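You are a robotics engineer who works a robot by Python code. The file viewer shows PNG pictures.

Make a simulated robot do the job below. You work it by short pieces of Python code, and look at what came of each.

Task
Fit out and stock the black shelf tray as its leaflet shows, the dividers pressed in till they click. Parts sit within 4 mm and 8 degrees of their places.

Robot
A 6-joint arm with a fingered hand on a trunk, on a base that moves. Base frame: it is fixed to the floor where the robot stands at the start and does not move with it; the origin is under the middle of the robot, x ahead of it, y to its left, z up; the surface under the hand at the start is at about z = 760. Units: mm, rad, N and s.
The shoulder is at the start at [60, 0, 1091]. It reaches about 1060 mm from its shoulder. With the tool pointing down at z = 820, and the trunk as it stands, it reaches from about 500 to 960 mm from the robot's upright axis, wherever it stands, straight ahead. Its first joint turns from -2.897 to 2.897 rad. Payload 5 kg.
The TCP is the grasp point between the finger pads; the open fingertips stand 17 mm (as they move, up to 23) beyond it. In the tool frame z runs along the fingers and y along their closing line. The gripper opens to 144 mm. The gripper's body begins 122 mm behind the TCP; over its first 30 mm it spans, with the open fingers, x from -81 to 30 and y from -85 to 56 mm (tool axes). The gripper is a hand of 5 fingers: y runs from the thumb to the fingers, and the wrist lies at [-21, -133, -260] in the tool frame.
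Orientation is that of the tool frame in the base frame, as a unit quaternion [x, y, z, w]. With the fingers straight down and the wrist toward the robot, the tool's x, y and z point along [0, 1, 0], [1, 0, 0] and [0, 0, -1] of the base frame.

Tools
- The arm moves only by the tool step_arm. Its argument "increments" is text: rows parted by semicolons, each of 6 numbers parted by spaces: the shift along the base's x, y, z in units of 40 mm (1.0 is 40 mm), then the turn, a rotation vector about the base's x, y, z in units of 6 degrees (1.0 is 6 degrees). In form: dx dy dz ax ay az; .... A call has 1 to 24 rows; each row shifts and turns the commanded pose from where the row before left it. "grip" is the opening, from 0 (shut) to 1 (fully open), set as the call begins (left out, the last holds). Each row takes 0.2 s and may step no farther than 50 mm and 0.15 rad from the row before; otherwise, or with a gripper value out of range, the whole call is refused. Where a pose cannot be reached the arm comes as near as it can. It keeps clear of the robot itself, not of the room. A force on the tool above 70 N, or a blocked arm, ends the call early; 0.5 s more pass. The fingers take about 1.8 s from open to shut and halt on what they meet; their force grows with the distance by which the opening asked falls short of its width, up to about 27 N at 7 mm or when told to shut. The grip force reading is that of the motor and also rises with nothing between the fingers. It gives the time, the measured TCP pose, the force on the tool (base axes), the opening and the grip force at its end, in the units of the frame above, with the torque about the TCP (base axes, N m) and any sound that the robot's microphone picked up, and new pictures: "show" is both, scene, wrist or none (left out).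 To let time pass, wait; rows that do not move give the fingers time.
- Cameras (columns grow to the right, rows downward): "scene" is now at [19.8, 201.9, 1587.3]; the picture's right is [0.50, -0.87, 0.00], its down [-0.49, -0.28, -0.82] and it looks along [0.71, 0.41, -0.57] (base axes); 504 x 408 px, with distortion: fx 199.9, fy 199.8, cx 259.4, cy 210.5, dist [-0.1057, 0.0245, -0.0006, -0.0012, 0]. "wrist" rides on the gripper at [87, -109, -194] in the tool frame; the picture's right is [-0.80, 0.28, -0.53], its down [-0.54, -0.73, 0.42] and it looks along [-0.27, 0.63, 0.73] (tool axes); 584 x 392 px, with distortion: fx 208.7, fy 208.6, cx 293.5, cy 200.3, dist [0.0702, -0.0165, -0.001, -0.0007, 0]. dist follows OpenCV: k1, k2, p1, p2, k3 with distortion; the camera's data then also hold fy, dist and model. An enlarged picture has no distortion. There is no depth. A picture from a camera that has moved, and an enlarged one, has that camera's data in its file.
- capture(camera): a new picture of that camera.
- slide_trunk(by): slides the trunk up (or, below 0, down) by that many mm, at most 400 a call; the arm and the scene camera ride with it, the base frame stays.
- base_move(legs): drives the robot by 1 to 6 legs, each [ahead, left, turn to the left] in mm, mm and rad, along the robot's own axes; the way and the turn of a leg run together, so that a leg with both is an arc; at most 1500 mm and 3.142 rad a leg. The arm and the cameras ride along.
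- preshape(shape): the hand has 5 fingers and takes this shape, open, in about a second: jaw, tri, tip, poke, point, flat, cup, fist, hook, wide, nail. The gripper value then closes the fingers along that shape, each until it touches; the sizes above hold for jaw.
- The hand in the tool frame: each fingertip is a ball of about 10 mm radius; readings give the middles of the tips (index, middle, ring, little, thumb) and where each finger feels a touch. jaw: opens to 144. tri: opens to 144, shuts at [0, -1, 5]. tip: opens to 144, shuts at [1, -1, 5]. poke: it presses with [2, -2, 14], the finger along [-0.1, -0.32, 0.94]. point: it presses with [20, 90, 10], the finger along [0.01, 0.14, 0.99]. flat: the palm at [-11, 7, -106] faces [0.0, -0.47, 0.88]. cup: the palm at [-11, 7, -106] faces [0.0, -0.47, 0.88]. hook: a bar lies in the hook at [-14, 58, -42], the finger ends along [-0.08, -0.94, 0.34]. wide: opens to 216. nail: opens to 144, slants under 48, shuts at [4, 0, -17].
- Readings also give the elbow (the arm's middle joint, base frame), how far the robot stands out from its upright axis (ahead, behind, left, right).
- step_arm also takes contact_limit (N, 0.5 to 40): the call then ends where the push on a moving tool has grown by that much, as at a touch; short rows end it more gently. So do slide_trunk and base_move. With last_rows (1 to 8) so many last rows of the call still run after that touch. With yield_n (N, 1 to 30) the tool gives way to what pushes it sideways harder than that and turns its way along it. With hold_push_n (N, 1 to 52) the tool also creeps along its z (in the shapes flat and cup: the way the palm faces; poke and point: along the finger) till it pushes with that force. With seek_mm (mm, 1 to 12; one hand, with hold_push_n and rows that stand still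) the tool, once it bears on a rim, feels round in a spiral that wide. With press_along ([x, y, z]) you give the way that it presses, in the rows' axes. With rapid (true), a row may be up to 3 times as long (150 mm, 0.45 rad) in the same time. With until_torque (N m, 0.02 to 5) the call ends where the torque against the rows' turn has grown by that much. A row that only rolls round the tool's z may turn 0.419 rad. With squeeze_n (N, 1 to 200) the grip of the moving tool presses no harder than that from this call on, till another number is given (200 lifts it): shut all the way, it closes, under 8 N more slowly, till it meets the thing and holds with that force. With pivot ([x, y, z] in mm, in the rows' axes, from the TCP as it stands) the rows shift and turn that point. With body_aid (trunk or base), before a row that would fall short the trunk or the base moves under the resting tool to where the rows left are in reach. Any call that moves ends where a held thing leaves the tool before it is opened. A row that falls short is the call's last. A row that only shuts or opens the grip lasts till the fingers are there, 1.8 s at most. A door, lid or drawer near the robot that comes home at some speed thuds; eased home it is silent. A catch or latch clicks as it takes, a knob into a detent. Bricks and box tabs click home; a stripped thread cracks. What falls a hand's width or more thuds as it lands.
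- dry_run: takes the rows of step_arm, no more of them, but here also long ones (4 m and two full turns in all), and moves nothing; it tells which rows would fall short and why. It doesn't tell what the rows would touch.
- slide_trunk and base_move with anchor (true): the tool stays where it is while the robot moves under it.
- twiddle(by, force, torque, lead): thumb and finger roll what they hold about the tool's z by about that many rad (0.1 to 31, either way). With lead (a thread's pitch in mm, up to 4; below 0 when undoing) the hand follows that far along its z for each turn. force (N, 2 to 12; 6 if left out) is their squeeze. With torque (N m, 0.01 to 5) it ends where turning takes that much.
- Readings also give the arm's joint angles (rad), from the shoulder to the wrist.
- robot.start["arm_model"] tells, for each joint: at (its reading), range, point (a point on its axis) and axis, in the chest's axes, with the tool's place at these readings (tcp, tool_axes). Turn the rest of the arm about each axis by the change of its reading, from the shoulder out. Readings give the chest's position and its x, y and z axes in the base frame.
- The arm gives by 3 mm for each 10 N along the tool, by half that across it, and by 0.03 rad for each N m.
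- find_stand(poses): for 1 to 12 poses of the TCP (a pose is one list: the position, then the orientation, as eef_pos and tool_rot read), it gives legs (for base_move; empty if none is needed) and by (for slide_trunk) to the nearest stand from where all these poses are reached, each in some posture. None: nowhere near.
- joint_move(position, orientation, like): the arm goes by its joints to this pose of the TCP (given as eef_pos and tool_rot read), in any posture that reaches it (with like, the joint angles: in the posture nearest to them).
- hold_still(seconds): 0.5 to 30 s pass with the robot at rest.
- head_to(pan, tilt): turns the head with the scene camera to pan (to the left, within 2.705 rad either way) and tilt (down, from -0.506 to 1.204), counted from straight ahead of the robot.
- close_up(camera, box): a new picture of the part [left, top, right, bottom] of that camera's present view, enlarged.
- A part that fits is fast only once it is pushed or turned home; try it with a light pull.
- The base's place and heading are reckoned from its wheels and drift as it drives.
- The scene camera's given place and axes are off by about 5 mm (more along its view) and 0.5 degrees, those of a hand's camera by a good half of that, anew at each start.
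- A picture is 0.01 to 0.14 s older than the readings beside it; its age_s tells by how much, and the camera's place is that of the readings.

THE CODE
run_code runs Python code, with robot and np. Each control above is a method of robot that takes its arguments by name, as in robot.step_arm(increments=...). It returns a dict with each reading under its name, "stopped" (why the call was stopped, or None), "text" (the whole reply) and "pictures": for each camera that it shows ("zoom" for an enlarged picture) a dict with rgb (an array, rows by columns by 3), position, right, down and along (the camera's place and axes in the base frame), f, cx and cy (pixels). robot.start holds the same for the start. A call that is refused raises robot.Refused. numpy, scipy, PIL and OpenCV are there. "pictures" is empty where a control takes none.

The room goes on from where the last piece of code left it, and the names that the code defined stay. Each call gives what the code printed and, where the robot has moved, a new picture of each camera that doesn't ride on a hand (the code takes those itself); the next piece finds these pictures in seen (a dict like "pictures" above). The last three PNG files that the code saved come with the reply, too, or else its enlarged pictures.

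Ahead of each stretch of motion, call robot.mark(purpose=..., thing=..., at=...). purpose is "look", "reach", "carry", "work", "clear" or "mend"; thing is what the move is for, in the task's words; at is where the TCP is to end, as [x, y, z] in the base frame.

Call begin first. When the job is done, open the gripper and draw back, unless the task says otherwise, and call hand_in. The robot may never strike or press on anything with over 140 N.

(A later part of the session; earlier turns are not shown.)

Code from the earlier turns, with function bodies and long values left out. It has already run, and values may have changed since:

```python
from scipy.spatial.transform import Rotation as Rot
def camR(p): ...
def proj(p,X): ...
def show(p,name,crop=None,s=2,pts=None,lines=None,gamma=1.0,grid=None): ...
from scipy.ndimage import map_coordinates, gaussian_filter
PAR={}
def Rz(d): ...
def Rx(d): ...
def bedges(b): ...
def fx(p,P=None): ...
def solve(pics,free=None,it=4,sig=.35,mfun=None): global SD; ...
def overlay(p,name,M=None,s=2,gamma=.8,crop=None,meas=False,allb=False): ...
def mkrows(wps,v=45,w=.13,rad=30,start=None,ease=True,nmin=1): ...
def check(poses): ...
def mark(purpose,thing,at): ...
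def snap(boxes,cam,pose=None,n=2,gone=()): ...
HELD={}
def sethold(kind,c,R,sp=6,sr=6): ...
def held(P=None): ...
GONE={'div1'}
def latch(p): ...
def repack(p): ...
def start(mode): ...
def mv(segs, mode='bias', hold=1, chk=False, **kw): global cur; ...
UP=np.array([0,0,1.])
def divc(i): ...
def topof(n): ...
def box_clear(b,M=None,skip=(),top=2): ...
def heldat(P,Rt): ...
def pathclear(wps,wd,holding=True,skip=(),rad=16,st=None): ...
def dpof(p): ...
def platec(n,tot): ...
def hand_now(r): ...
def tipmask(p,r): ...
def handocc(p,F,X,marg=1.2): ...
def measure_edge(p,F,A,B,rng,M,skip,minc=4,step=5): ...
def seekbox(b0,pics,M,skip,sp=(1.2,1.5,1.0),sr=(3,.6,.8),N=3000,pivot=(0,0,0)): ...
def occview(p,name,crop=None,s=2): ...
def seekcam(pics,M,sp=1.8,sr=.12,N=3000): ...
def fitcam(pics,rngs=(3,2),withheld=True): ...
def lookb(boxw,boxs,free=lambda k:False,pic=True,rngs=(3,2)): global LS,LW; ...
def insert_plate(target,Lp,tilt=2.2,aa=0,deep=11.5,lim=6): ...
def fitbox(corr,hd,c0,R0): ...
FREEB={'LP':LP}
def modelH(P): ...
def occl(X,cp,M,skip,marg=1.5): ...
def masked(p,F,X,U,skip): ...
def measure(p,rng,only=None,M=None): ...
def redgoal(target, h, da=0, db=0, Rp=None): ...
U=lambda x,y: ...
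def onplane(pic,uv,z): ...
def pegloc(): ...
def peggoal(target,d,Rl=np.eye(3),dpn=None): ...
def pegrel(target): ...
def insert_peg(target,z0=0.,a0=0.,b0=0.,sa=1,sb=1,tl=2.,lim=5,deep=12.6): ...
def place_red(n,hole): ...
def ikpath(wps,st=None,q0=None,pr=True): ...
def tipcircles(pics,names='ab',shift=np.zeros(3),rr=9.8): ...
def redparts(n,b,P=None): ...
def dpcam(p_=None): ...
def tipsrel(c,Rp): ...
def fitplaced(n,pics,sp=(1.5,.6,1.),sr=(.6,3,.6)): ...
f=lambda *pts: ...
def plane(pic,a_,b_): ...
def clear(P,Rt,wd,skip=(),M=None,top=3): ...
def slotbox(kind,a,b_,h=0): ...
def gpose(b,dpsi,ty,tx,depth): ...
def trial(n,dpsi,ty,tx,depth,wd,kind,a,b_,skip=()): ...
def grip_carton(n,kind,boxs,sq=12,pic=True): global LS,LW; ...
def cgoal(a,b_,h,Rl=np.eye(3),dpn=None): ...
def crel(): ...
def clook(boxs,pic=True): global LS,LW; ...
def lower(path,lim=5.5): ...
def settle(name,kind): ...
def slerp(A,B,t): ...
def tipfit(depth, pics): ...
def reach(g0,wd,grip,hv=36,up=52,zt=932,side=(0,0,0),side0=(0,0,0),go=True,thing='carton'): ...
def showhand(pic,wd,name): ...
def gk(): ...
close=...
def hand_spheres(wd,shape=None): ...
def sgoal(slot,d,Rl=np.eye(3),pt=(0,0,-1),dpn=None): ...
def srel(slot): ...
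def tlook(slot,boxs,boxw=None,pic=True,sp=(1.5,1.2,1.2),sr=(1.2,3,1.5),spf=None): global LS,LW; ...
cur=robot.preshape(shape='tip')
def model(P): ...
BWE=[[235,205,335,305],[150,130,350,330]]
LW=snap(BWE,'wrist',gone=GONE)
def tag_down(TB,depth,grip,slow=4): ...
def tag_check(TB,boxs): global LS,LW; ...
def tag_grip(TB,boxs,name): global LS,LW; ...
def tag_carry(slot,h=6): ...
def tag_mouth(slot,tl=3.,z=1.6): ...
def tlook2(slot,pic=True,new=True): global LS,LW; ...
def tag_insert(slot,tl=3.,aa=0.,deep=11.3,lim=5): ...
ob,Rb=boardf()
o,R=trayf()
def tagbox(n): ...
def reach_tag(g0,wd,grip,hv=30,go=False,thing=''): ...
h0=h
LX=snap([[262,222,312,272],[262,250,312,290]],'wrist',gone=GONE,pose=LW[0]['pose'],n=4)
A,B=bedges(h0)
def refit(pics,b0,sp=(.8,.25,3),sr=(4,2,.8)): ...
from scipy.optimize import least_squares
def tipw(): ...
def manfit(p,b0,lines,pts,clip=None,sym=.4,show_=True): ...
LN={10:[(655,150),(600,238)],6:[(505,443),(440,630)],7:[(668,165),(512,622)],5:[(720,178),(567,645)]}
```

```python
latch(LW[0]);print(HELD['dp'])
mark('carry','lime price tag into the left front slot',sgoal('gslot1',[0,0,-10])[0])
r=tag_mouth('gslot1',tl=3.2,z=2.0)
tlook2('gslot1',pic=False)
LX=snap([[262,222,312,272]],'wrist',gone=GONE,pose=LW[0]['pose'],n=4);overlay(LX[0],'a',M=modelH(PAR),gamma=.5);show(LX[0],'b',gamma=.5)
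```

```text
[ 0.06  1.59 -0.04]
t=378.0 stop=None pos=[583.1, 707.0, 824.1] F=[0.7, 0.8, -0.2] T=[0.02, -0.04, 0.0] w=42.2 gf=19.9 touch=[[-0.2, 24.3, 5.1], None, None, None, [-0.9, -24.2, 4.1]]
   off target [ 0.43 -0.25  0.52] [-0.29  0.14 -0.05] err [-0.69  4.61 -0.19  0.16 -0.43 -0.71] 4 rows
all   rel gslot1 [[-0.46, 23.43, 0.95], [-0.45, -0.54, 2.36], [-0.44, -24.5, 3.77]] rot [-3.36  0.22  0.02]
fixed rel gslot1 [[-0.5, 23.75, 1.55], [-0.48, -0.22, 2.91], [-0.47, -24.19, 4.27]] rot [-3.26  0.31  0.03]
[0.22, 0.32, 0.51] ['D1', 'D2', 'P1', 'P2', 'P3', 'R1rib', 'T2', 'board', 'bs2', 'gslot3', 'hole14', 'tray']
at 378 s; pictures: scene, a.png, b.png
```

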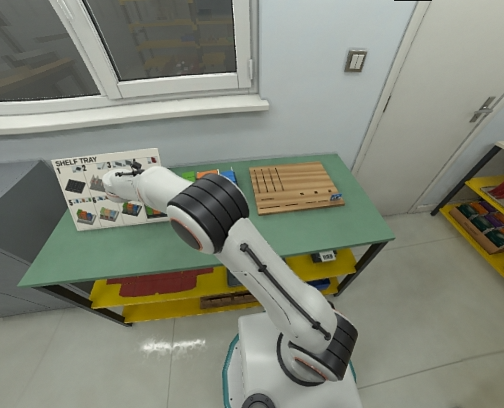

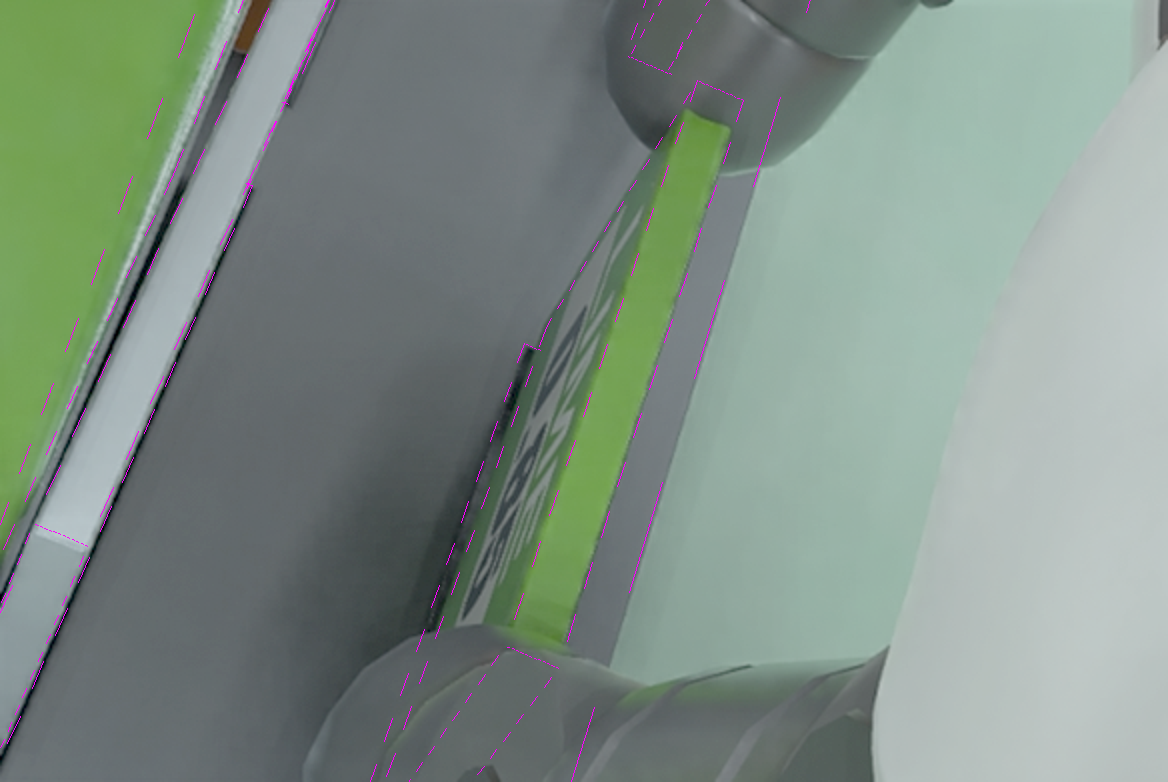

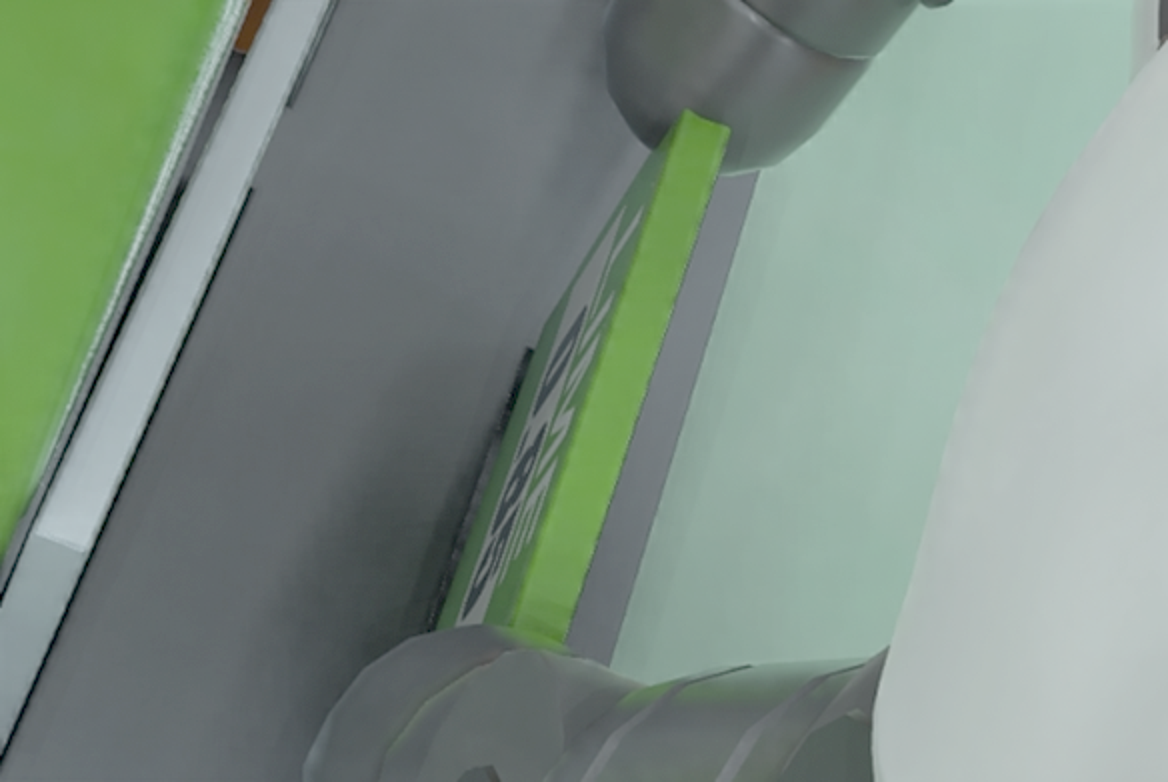

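```python
h1=held()
manfit(LX[0],h1,{10:[(655,150),(600,238)],6:[(504,443),(439,630)],7:[(667,165),(512,622)],5:[(718,178),(567,645)]},[((1,-1,-1),(543,331))],clip=(708,121));srel('gslot1');latch(LW[0])
slot='gslot1';tl=3.;aa=.2
t0=sgoal(slot,[aa,22.9,.5],Rx(-tl),pt=(0,1,-1));t1=sgoal(slot,[aa,22.9,-1.6],Rx(-tl),pt=(0,1,-1))
t2=sgoal(slot,[aa,24.4,-2.1],Rx(-tl*.95),pt=(0,1,-1));t3=sgoal(slot,[aa,.3,-4.6]);t4=sgoal(slot,[aa,.1,-11.5])
r=mv([([t0],dict(v=3,ease=False)),([t1],dict(v=2.4,ease=False)),([t2,t3],dict(v=1.8,w=.02,rad=0,ease=False)),([t4],dict(v=2.4,ease=False))],mode='meas',contact_limit=4)
tlook2('gslot1',pic=False)
LX=snap([[262,222,312,272]],'wrist',gone=GONE,pose=LW[0]['pose'],n=4);overlay(LX[0],'a',M=modelH(PAR),gamma=.5);show(LX[0],'b',gamma=.5)
```

```text
x [-0.05 -0.02 -0.86 -0.02 -0.03  0.13] sd [0.12 0.25 0.97 0.69 0.12 0.18] res [ 0.1 -0.5  0.1 -0.5  0.3  1.  -0.7 -0.8  0.3  0.   0.1 -0.1  0.  -0.4]
index [ -0.18 -31.53  -2.94]
middle [-35.75   4.59  76.17]
thumb [ 0.03 31.55 -4.6 ]
rel gslot1 [[-0.59, 23.68, 0.68], [-0.52, -0.29, 2.06], [-0.45, -24.27, 3.43]] rot [-3.28  0.28  0.16]
t=379.5 stop=stopped in row 5: the force on the tool changed by as much as was asked; the commanded pose now lies on the row's line, as far along as the tool got pos=[582.3, 706.0, 822.9] F=[1.1, -0.2, 1.4] T=[-0.05, -0.03, 0.02] w=42.8 gf=20.1 touch=[[0.6, 24.2, 4.2], None, None, None, [-1.2, -23.8, 4.5]] stopped in row 5=the force on the tool changed by as much as was asked; the commanded pose now lies on the row's line, as far along as the tool got
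   off target [-2.17  0.99 12.43] [-2.2  -0.95  0.18] err [-2.33  3.95 -0.18  0.08 -0.6  -0.6 ] 10 rows
all   rel gslot1 [[-0.5, 23.69, -1.54], [-0.45, -0.3, -0.49], [-0.41, -24.28, 0.56]] rot [-2.5  -0.15  0.1 ]
fixed rel gslot1 [[-0.52, 24.0, -1.02], [-0.48, 0.01, -0.01], [-0.44, -23.98, 1.0]] rot [-2.41 -0.09  0.1 ]
[0.32, 0.33, 0.44] ['D1', 'D2', 'P1', 'P2', 'P3', 'T2', 'board', 'bs2', 'gslot3', 'hole14', 'tray']
at 380 s; pictures: scene, a.png, b.png
```

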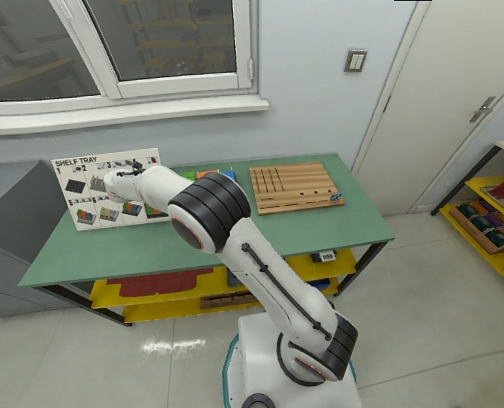

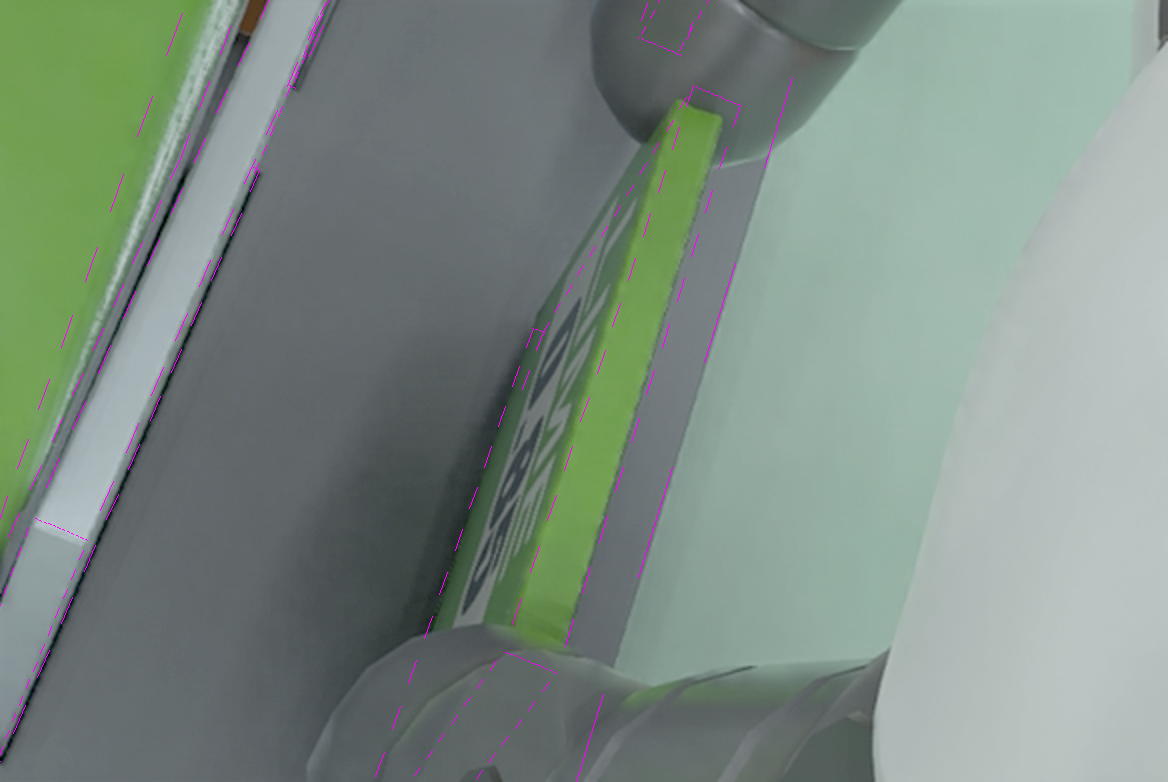

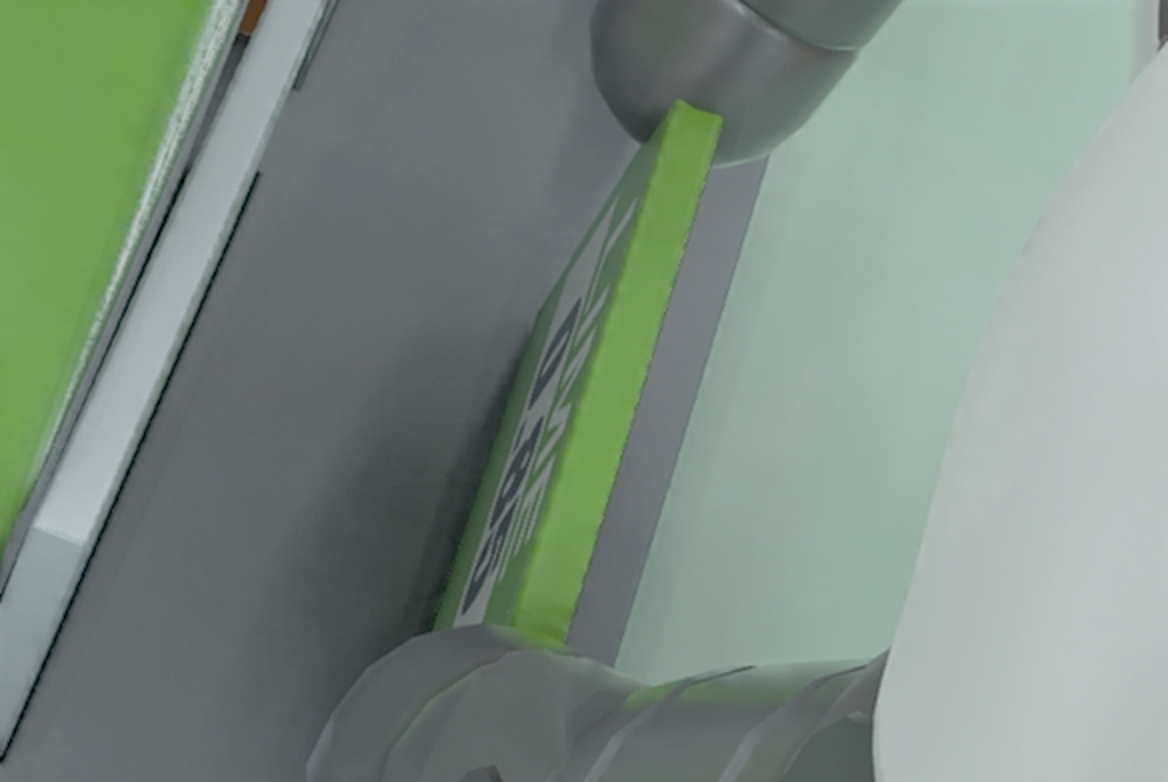

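```python
from scipy.ndimage import map_coordinates
def edgepts(p,u0,u1,ch,sign=0,n=8,w=3.):
    im=p['rgb'].astype(float);g=gaussian_filter(im@np.array(ch,float),.8)
    u0=(np.array(u0)+.5)/2-.5;u1=(np.array(u1)+.5)/2-.5;d=(u1-u0)/np.linalg.norm(u1-u0);nn=np.array([-d[1],d[0]]);s=np.arange(-w,w+.01,.1);out=[]
    for t in np.linspace(.08,.92,n):
        c=u0+(u1-u0)*t;pr=0
        for e_ in np.arange(-3,3.1,1):
            q=c+e_*d+s[:,None]*nn;pr=pr+map_coordinates(g,[q[:,1],q[:,0]],order=3)
        gr=np.gradient(pr);gr=abs(gr) if sign==0 else gr*sign;out.append((c+s[np.argmax(gr)]*nn+.5)*2-.5)
    out=np.array(out);c=out.mean(0);v=np.linalg.svd(out-c)[2][0];L=np.linalg.norm(u1-u0)*.8
    print('edge rms',np.round(np.std((out-c)@np.array([-v[1],v[0]])),2),np.round([c-v*L,c+v*L],1).tolist());return [c-v*L,c+v*L]
GR=(-.5,1,-.5)
LN={10:edgepts(LX[0],(645,143),(540,313),GR),6:edgepts(LX[0],(535,325),(437,622),GR),7:edgepts(LX[0],(655,160),(515,612),(0,1,-1)),5:edgepts(LX[0],(706,178),(570,635),GR)}
h2=held();manfit(LX[0],h2,LN,[],clip=(699,110));srel('gslot1')
overlay(LX[0],'a',M=modelH(PAR),gamma=.5);show(LX[0],'b',gamma=.4,crop=[200,130,300,330],s=5)
print(cur['fingertips'])
```

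```text
edge rms 0.36 [[631.7, 158.3], [548.0, 294.4]]
edge rms 0.16 [[523.6, 354.2], [444.2, 591.4]]
edge rms 0.2 [[641.7, 205.4], [528.3, 566.6]]
edge rms 0.11 [[690.8, 223.2], [580.3, 588.3]]
x [ 0.62 -0.53  0.03 -1.48 -0.    1.33] sd [0.14 0.42 1.06 1.19 0.13 0.21] res [-0.3 -0.  -0.4  0.3  0.2 -0.  -0.2 -0.1  0.1 -0.1  0.1 -0.3]
index [ -0.17 -31.59  -3.28]
middle [-36.19   3.36  76.3 ]
thumb [ 0.1  31.63 -3.8 ]
rel gslot1 [[-0.45, 22.86, -1.55], [0.15, -1.09, 0.07], [0.74, -25.03, 1.7]] rot [-3.89 -0.06  1.43]
[[1.1, 30.3, 4.6], [-11.5, -2.7, -82.6], [-35.5, -6.2, -93.1], [-52.7, -8.0, -101.0], [-0.6, -32.9, 4.0]]
at 380 s; pictures: a.png, b.png
```

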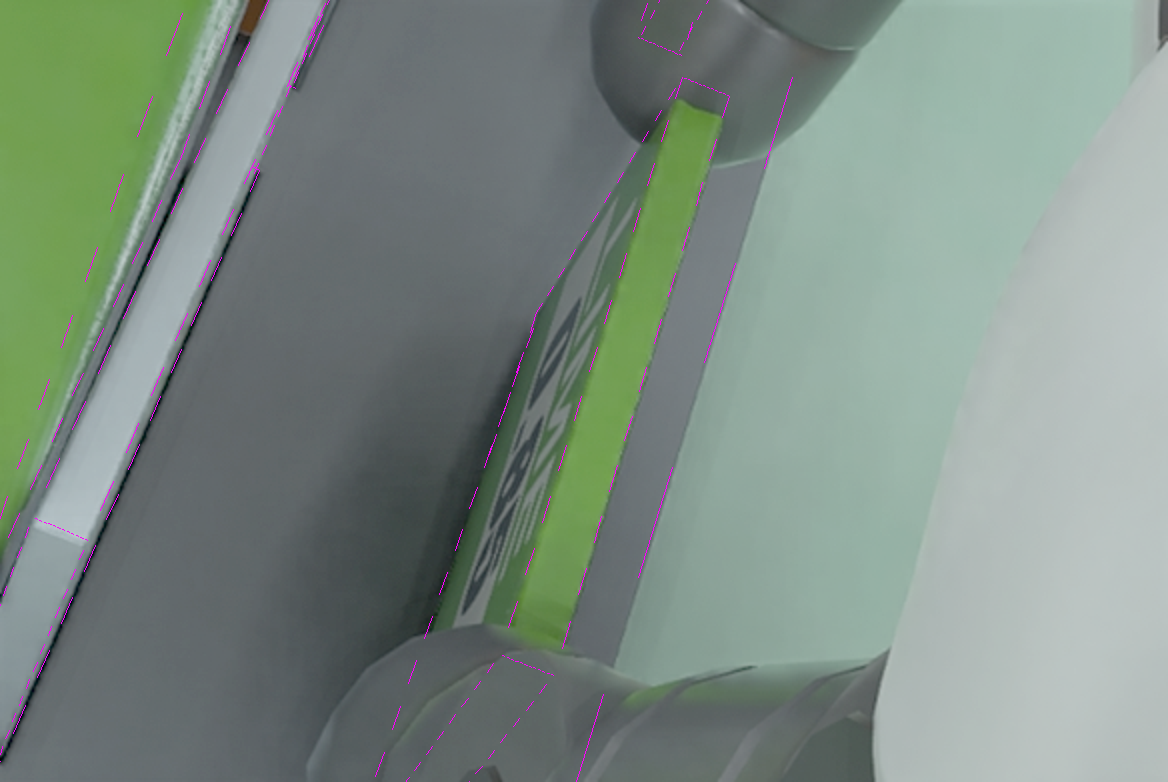

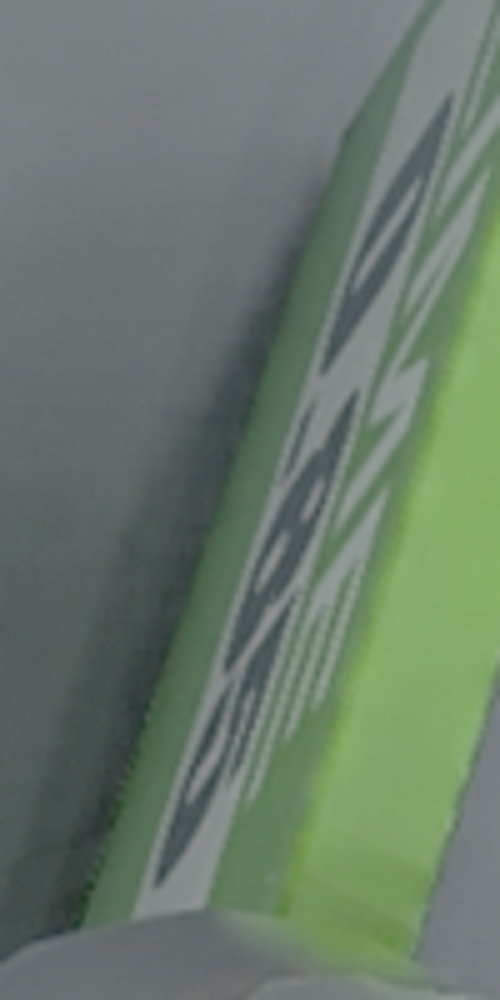

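```python
latch(LW[0])
t=sgoal('gslot1',[.1,24.5,-2.0],Rz(.2*np.pi/180)@Rx(-3.7),pt=(0,1,-1))
P,Rt=start('meas');print(R.T@(t[0]-P),np.degrees(Rot.from_matrix(t[1]@Rt.T).as_rotvec()))
print(Rz(1.0)[:2,:2],Rx(1.0)[1:,1:])
```

```text
[ 0.01  1.52 -0.52] [ 0.17  0.09 -1.43]
[[ 1.   -0.02]
 [ 0.02  1.  ]] [[ 1.   -0.02]
 [ 0.02  1.  ]]
at 380 s; pictures: none, as the robot has not moved
```

```python
t=sgoal('gslot1',[.1,24.5,-2.0],Rz(.2)@Rx(-3.7),pt=(0,1,-1))
r=mv([([t],dict(v=2,w=.03,ease=False))],mode='meas',hold=0)
def tlook3(slot,clip=None,ed=None):
    global LX
    tlook2(slot,pic=False)
    LX=snap([[262,222,312,272]],'wrist',gone=GONE,pose=LW[0]['pose'],n=4);p=LX[0];F=fx(p)
    for it,w in enumerate((7,3)):
        h=held();A,B=bedges(h);U=lambda k,t:(proj(F,[A[k]+(B[k]-A[k])*t])[0]+.5)*2-.5
        LN={10:edgepts(p,U(10,.03),U(10,.7),GR,w=w),6:edgepts(p,U(6,.03),U(6,.6),GR,w=w),5:edgepts(p,U(5,.17),U(5,.9),GR,w=w)}
        if it: LN[7]=edgepts(p,U(7,.17),U(7,.9),(0,1,-1),w=2)
        manfit(p,h,LN,[],clip=clip)
    srel(slot);latch(LW[0]);overlay(LX[0],'a',M=modelH(PAR),gamma=.5);show(LX[0],'b',gamma=.5);print(cur['fingertips'])
tlook3('gslot1')
```

```text
t=380.2 stop=None pos=[581.3, 708.1, 819.8] F=[0.2, -1.3, -0.3] T=[-0.02, 0.0, 0.01] w=42.3 gf=20.4 touch=[[0.8, 24.1, 5.0], None, None, None, [-1.1, -23.3, 4.4]]
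   off target [-0.5   0.68 -2.58] [0.79 0.1  0.17] err [-2.82  4.63 -2.77  0.85 -0.49 -0.43] 1 rows
all   rel gslot1 [[0.11, 24.19, -4.38], [0.27, 0.21, -3.07], [0.43, -23.76, -1.76]] rot [-3.14 -0.33  0.4 ]
fixed rel gslot1 [[0.08, 24.53, -3.78], [0.24, 0.56, -2.51], [0.4, -23.42, -1.24]] rot [-3.04 -0.24  0.39]
[0.23, 0.32, 0.54] ['D1', 'D2', 'P1', 'P2', 'P3', 'T2', 'board', 'bs2', 'gslot3', 'hole14', 'tray']
edge rms 0.35 [[552.0, 292.3], [625.2, 169.5]]
edge rms 0.45 [[525.8, 356.8], [449.6, 587.8]]
edge rms 0.13 [[689.3, 227.2], [589.0, 569.0]]
x [-0.18 -0.24  0.25  0.74  0.34  0.19] sd [0.26 0.5  1.88 1.56 0.15 0.33] res [-0.  -0.  -0.5  0.4  0.3 -0.3  0.  -0.1 -0.3]
index [ -0.22 -31.11  -3.19]
middle [-36.56   4.86  75.79]
thumb [-0.43 31.12 -4.9 ]
edge rms 0.34 [[551.9, 292.3], [626.7, 167.0]]
edge rms 0.45 [[525.5, 357.6], [449.8, 587.4]]
edge rms 0.17 [[691.2, 220.7], [591.8, 559.5]]
edge rms 0.24 [[642.4, 201.6], [539.5, 539.5]]
x [-0.03  0.   -0.22  0.    0.02  0.07] sd [0.23 0.51 1.76 1.52 0.14 0.28] res [-0.1  0.  -0.6  0.5  0.  -0.2  0.4 -0.2  0.  -0.2 -0.2]
index [ -0.24 -31.11  -2.96]
middle [-36.56   4.91  76.  ]
thumb [-0.36 31.11 -4.68]
rel gslot1 [[-0.38, 24.6, -3.44], [-0.1, 0.61, -2.48], [0.17, -23.38, -1.52]] rot [-2.3   0.13  0.65]
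[[1.1, 30.3, 4.6], [-11.5, -2.7, -82.6], [-35.5, -6.2, -93.1], [-52.7, -8.0, -101.0], [-1.4, -31.9, 4.3]]
at 380 s; pictures: scene, a.png, b.png
```

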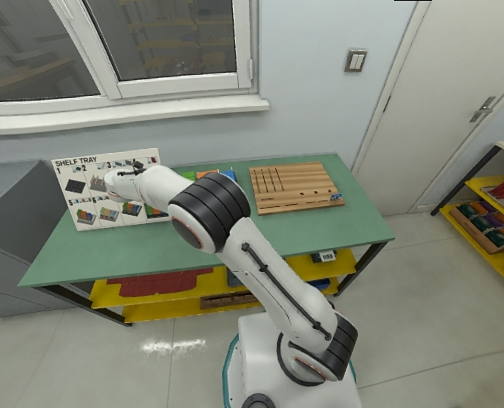

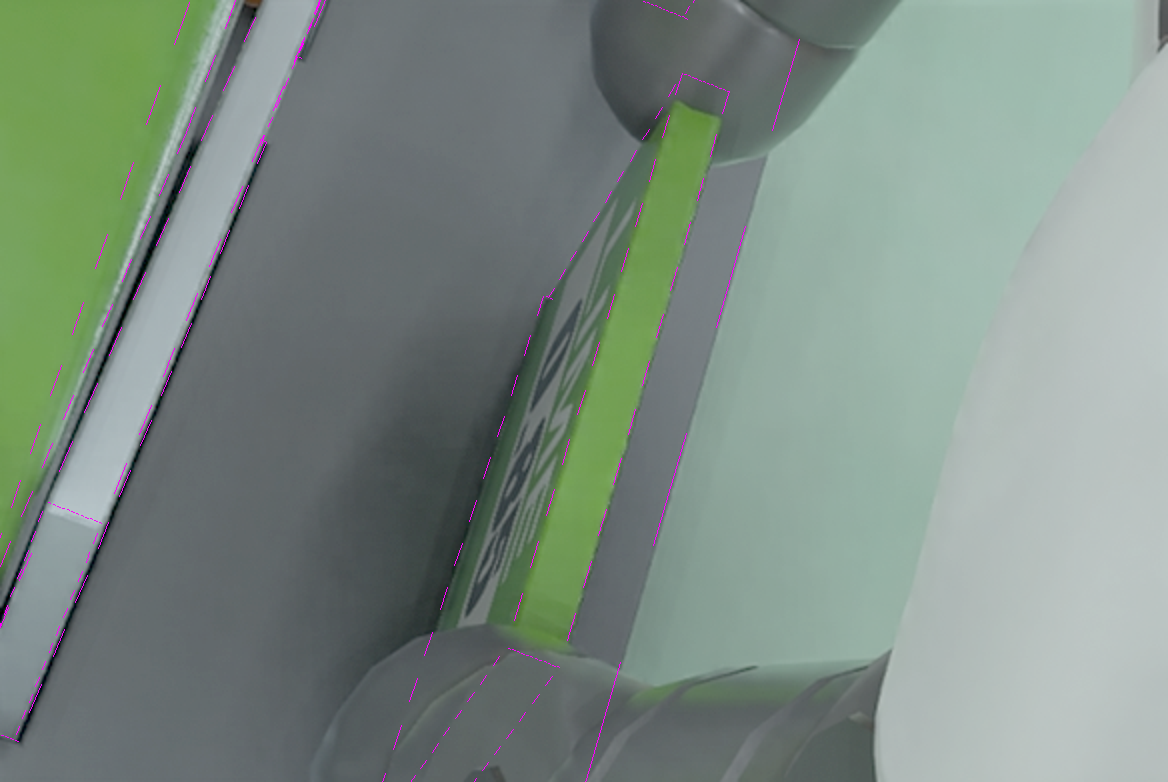

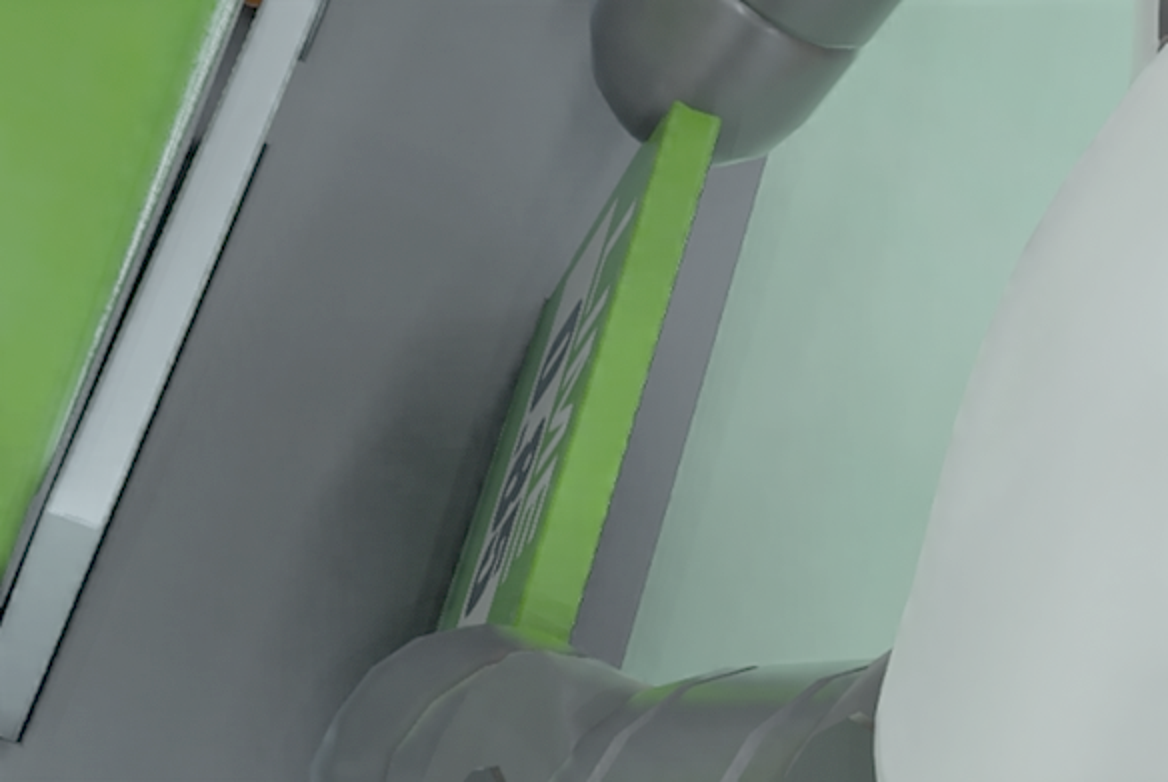

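```python
mark('work','press the lime price tag home',sgoal('gslot1',[0,0,-11])[0])
t3=sgoal('gslot1',[0,.1,-5.5],Rz(.2)@Rx(-.5));t4=sgoal('gslot1',[0,0,-12.6],Rz(.2))
r=mv([([t3],dict(v=1.8,w=.02,ease=False)),([t4],dict(v=2.0,ease=False))],mode='meas',contact_limit=4)
tlook2('gslot1',pic=False)
LX=snap([[262,222,312,272]],'wrist',gone=GONE,pose=LW[0]['pose'],n=4);overlay(LX[0],'a',M=modelH(PAR),gamma=.5);show(LW[0],'b',gamma=.5)
```

```text
t=382.4 stop=stopped in row 8: the force on the tool changed by as much as was asked; the commanded pose now lies on the row's line, as far along as the tool got pos=[581.2, 705.9, 812.9] F=[0.5, -0.7, 1.7] T=[0.01, 0.04, 0.02] w=42.8 gf=19.8 touch=[[1.2, 23.9, 5.4], None, None, None, [0.6, -23.6, 3.7]] stopped in row 8=the force on the tool changed by as much as was asked; the commanded pose now lies on the row's line, as far along as the tool got
   off target [-1.08  0.13  3.22] [-0.22 -0.06 -0.06] err [-2.38  4.29 -0.44  0.18 -0.55 -0.6 ] 8 rows
all   rel gslot1 [[-0.36, 24.26, -9.91], [-0.3, 0.25, -9.84], [-0.24, -23.76, -9.76]] rot [-0.18 -0.09  0.13]
fixed rel gslot1 [[-0.38, 24.57, -9.4], [-0.34, 0.56, -9.36], [-0.29, -23.45, -9.31]] rot [-0.1  -0.01  0.11]
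[0.22, 0.35, 0.66] ['D1', 'D2', 'P1', 'P2', 'P3', 'T2', 'board', 'gslot3', 'hole14', 'tray']
at 382 s; pictures: scene, a.png, b.png
```

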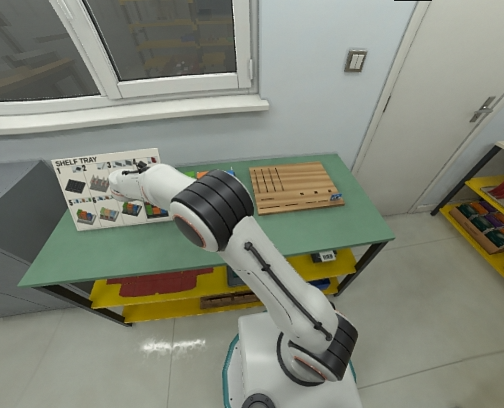

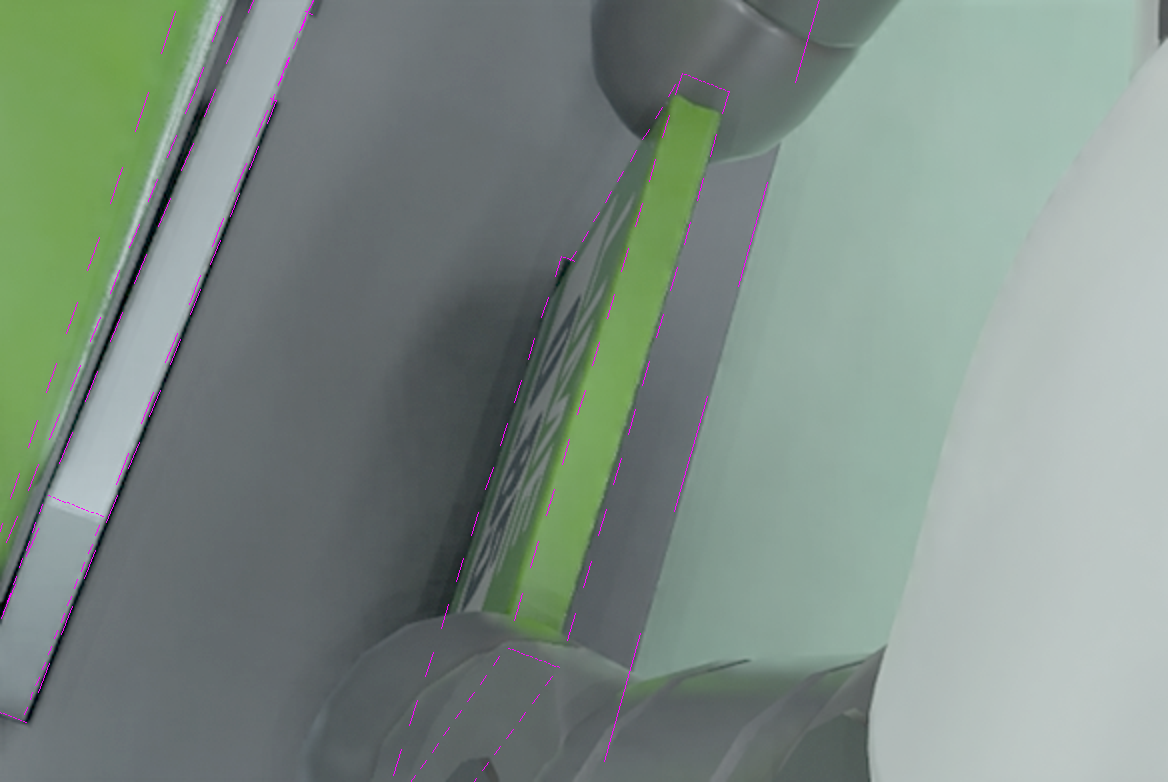

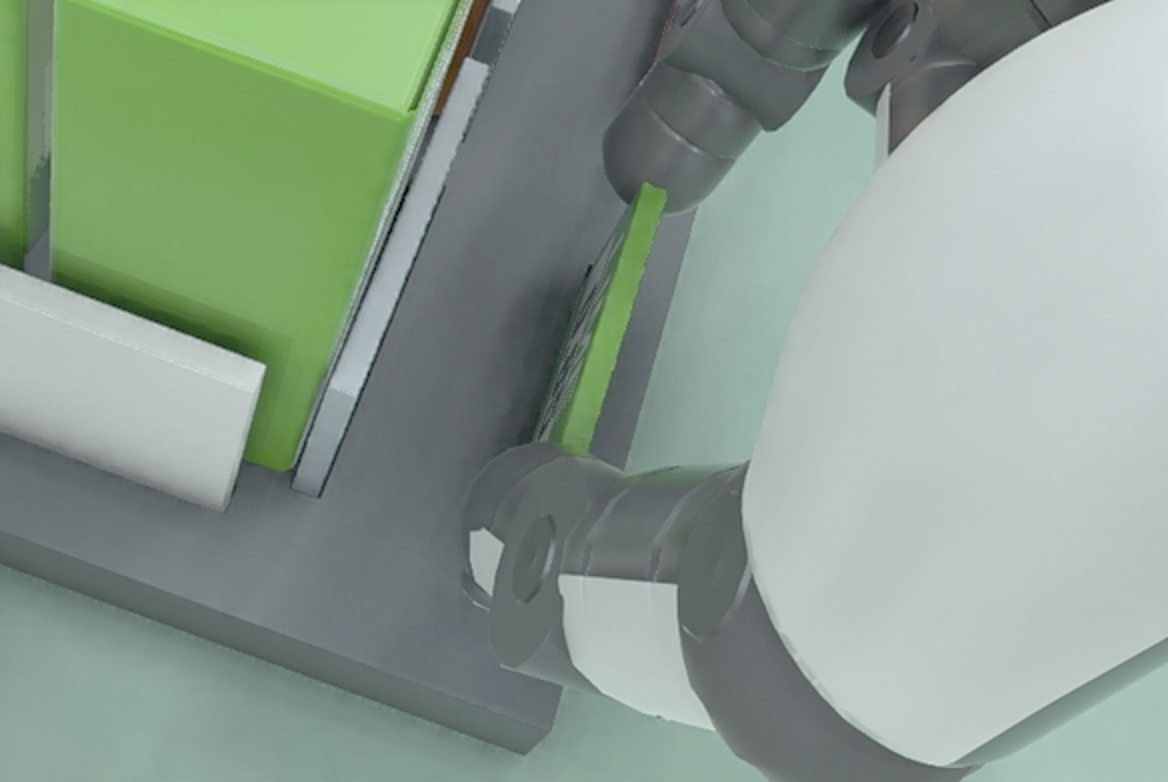

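```python
s=model(PAR)['gslot1']
FREEB['T1']=(s[0]+s[1]@[0,0,17],s[1].copy(),np.array([1.95,24,17]),'plate')
TB=tagbox('tag3');g0=gpose(TB,-90,16,-1.3,8.5)
DP=np.array([1.4,-.5,-4.0])
def reach_tag(g0,wd,grip,hv=30,go=False,thing=''):
    P,Rt=start('bias');hov=g0[0]-DP+hv*UP
    w1=P+30*UP+R@[-4,0,0];w2=P+46*UP+R@[-24,-45,0];w3=hov+22*UP+Rb@[-6,40,0]
    wps=[(w1,None),(w2,None),(w3,g0[1]),(hov,g0[1])]
    pathclear([(w+DP,r_) for w,r_ in wps],wd,holding=False,rad=18,st=[P+DP,Rt])
    if not go:
        rows,poses=mkrows(wps,start=[P,Rt],v=44,w=.14,rad=18);print(len(rows));check(poses);return
    mark('reach',thing,g0[0]-DP)
    return mv([(wps,dict(v=44,w=.14,rad=18))],chk=True,**({} if grip is None else dict(grip=grip)))
reach_tag(g0,57,None)
P,Rt=start('meas');print(clear(P+dpcam(),Rt,57,top=5))
for dep in(7.3,9,10.5):
    g=gpose((model(PAR)['gslot3'][0]+12*UP,R,np.array([2,24,22.1])),-90,16,-1.3,dep);print(dep,clear(g[0],g[1],45,top=3),clear(g[0],g[1],53,top=3),clear(g[0],g[1],57,top=3))
```

```text
hand [(4.1, 'T1'), (7.3, 'T2'), (15.0, 'tag3'), (22.0, 'P1')] part []
17
ik err 0.0 min [-0.8   0.1   1.34 -1.23  0.8   1.76] max [ 0.35  0.64  2.06 -1.13  1.8   2.05] step [0.1  0.11 0.13 0.02 0.07 0.05]
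[(4.3, 'T1', [0.0, -40.0, 4.0]), (4.9, 'T2', [2.0, 46.0, -5.0]), (18.3, 'tray', [0.0, -46.0, 12.0]), (20.5, 'P1', [0.0, -40.0, 4.0]), (21.7, 'P2', [0.0, 38.0, 6.0])]
7.3 [(8.9, 'T2', [1.0, -42.0, -16.0]), (14.7, 'tray', [0.0, -40.0, 12.0]), (19.7, 'P2', [0.0, -34.0, 4.0])] [(5.8, 'T2', [0.0, -43.0, -9.0]), (14.6, 'tray', [0.0, -44.0, 12.0]), (19.2, 'P2', [0.0, -38.0, 4.0])] [(4.1, 'T2', [0.0, -44.0, -9.0]), (14.6, 'tray', [0.0, -46.0, 12.0]), (19.1, 'P2', [0.0, -40.0, 4.0])]
9 [(8.0, 'T2', [1.0, -42.0, -16.0]), (13.0, 'tray', [0.0, -40.0, 12.0]), (19.7, 'P2', [0.0, -34.0, 4.0])] [(5.2, 'T2', [0.0, -43.0, -9.0]), (12.9, 'tray', [0.0, -44.0, 12.0]), (19.2, 'P2', [0.0, -38.0, 4.0])] [(3.6, 'T2', [0.0, -44.0, -9.0]), (12.9, 'tray', [0.0, -46.0, 12.0]), (19.1, 'P2', [0.0, -40.0, 4.0])]
10.5 [(7.2, 'T2', [1.0, -42.0, -16.0]), (11.5, 'tray', [0.0, -40.0, 12.0]), (19.7, 'P2', [0.0, -34.0, 4.0])] [(4.5, 'T2', [1.0, -45.0, -16.0]), (11.4, 'tray', [0.0, -44.0, 12.0]), (19.2, 'P2', [0.0, -38.0, 4.0])] [(3.2, 'T2', [1.0, -47.0, -16.0]), (11.4, 'tray', [0.0, -46.0, 12.0]), (19.1, 'P2', [0.0, -40.0, 4.0])]
at 382 s; pictures: none, as the robot has not moved
```

```python
mark('clear','lime price tag',np.array(cur['eef_pos'])+30*UP)
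close(0.38)
assert cur['gripper_width']>52 and not cur.get('touch')
g0=gpose(TB,-90,16,-1.3,9.5)
r=reach_tag(g0,56,None,go=True,thing='soy price tag')
dp=lookb(BWE,[[306,180,356,214]],free=lambda k:k in('tag3a','tag3b'))
print(PAR['tag3a'],PAR['tag3b']);TB=tagbox('tag3');print(dpcam());tipsrel(TB[0]+22.1*UP,TB[1]);print(cur['fingertips'])
ps=snap([[172,150,262,226]],'scene',gone=GONE)
for rng in(3,2):
    measure(ps[0],rng);e=solve(ps,free=lambda k:k.startswith('p_') and k[2:-2]==ps[0]['pose'],it=2)
overlay(ps[0],'c',gamma=.7)
```

```text
t=383.9 stop=None pos=[582.2, 706.2, 812.2] F=[-0.5, -1.2, 0.5] T=[0.02, 0.02, -0.02] w=54.1 gf=0.1 mean force=[-0.04, 0.02, 0.62]
hand [(3.7, 'T1'), (7.8, 'T2'), (13.9, 'tag3'), (21.8, 'P1')] part []
ik err 0.0 min [-0.8   0.1   1.34 -1.23  0.8   1.77] max [ 0.35  0.64  2.06 -1.13  1.8   2.05] step [0.1  0.11 0.13 0.02 0.07 0.05]
t=388.0 stop=None pos=[752.4, 98.4, 834.2] F=[0.3, 0.7, 1.0] T=[-0.02, -0.02, 0.0] w=54.2 gf=0.0
   off target [ 1.66 -1.31 -0.29] [ 0.02 -0.19 -0.09] err [-0.72  2.97 -0.72  0.15 -0.76 -0.69] 18 rows
fit [0.13, 0.23, 0.2] [-0.24 -1.99 -0.28 -0.07 -0.01  0.09] dp [ 0.   -2.24 -0.13]
-135.75552206857708 -161.849085633908
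[ 1.42 -1.36 -3.23]
index [  0.54 -39.94  20.89]
middle [-30.64   4.07  86.16]
thumb [ 1.43 34.17 20.67]
[[-0.6, 36.3, 5.8], [-12.4, -6.0, -66.6], [-36.0, -9.0, -79.0], [-51.0, -10.9, -86.8], [0.1, -37.8, 4.5]]
at 388 s; pictures: scene, a.png, b.png, c.png
```

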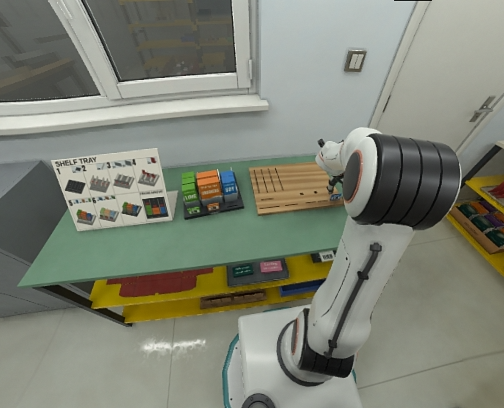

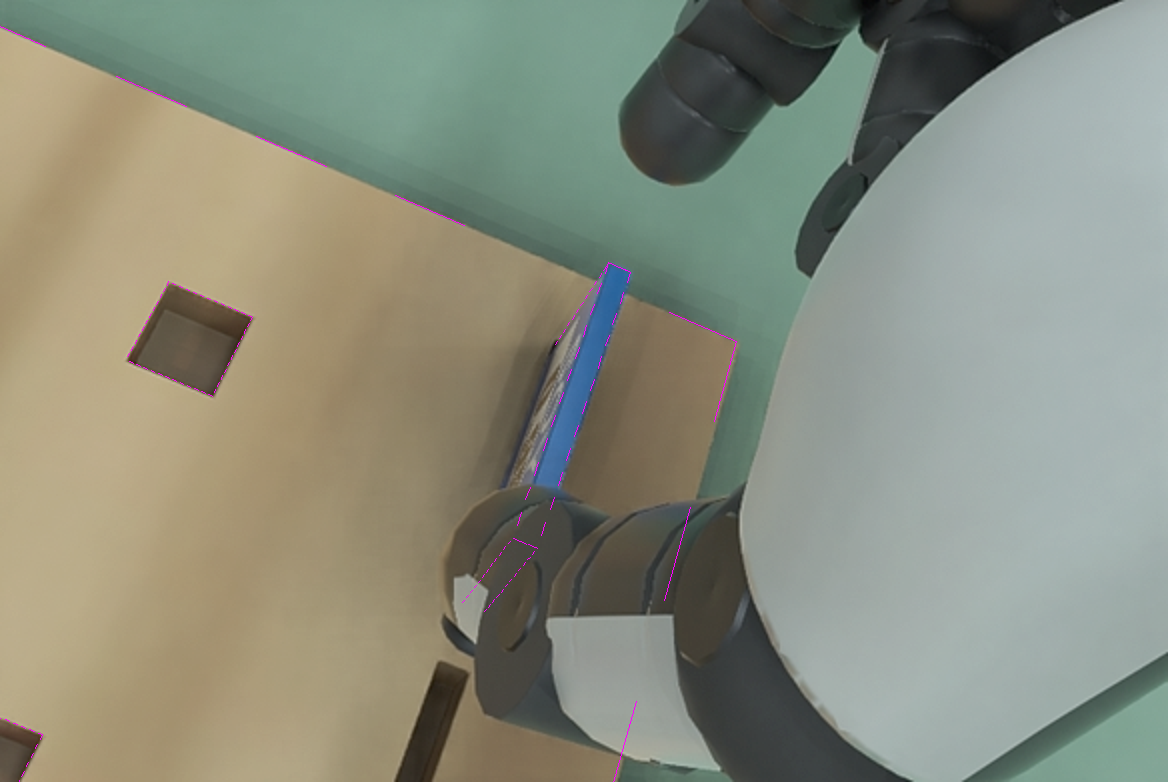

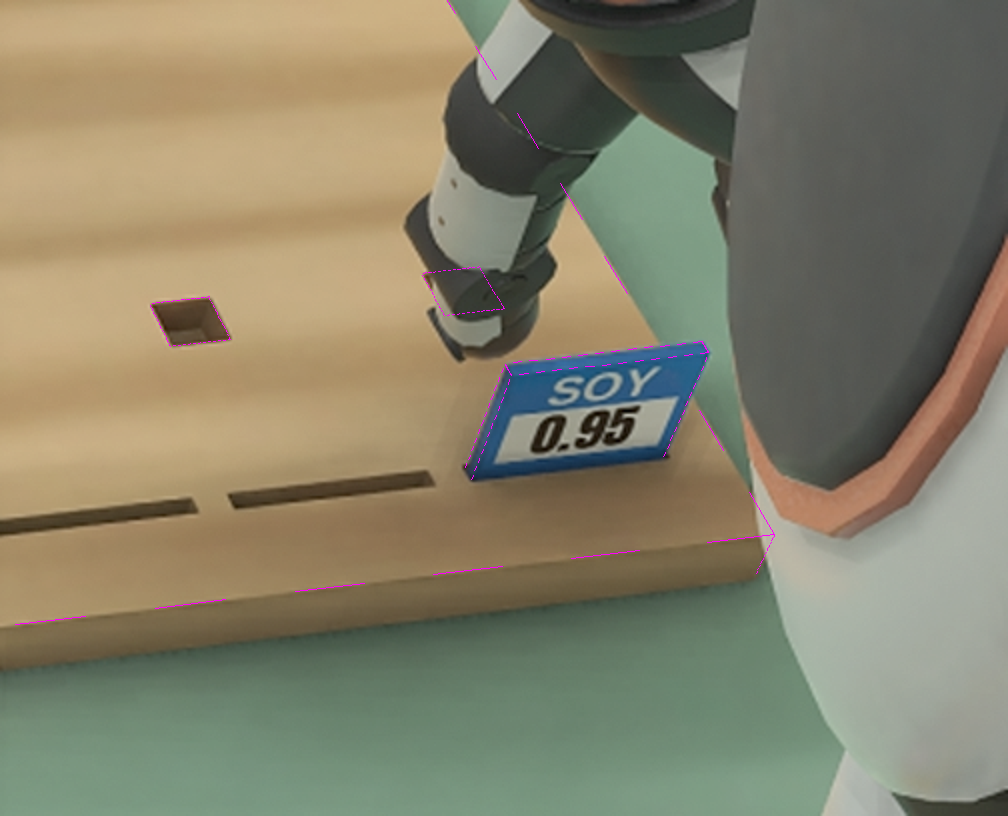

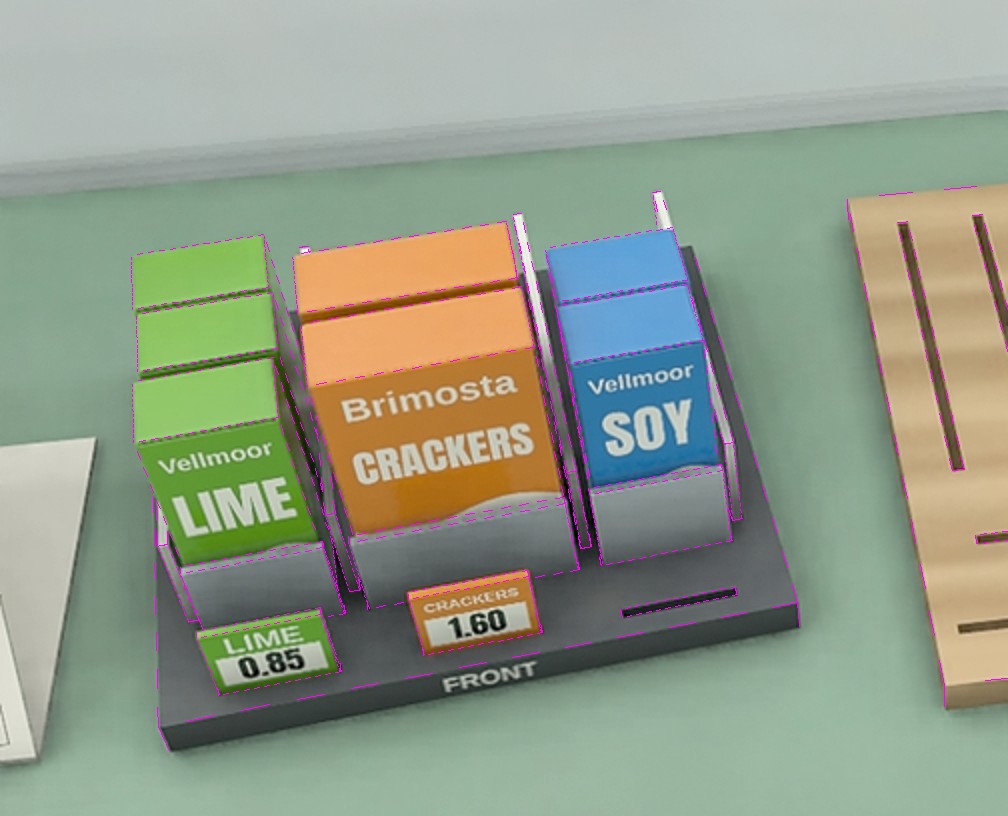

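```python
GONE.add('tag3');mark('reach','soy price tag',g0[0]-dpcam())
r=tag_down(TB,9.5,0.42)
tag_check(TB,[[306,180,356,214]])
```

```text
t=390.7 stop=None pos=[750.7, 102.1, 803.1] F=[0.1, 0.1, -0.1] T=[0.02, 0.0, 0.01] w=58.8 gf=0.0
   off target [ 0.07  1.49 -0.23] [ 0.13 -0.17 -0.07] err [-0.66  4.47 -0.96  0.28 -0.93 -0.76] 10 rows
fit [0.22, 0.27, 0.29] held edges [[1, 3, 5, 7, 9, 10, 11], [3, 5, 7, 9, 10, 11], [5, 7, 8, 9, 11]] sd [0.08 0.13 0.15 0.17 0.17 0.09]
   wk255 [-0.41 -1.79 -0.02 -0.11  0.05  0.1 ]
   sk256 [-0.08 -0.01 -0.04 -0.    0.03 -0.  ]
[-0.9, 40.0, 5.6] [0.0, -41.1, 4.1]
index [ -0.91 -39.08 -10.25]
middle [-32.84   7.51  54.98]
thumb [  0.24  42.03 -10.17]
at 391 s; pictures: scene, a.png, b.png
```

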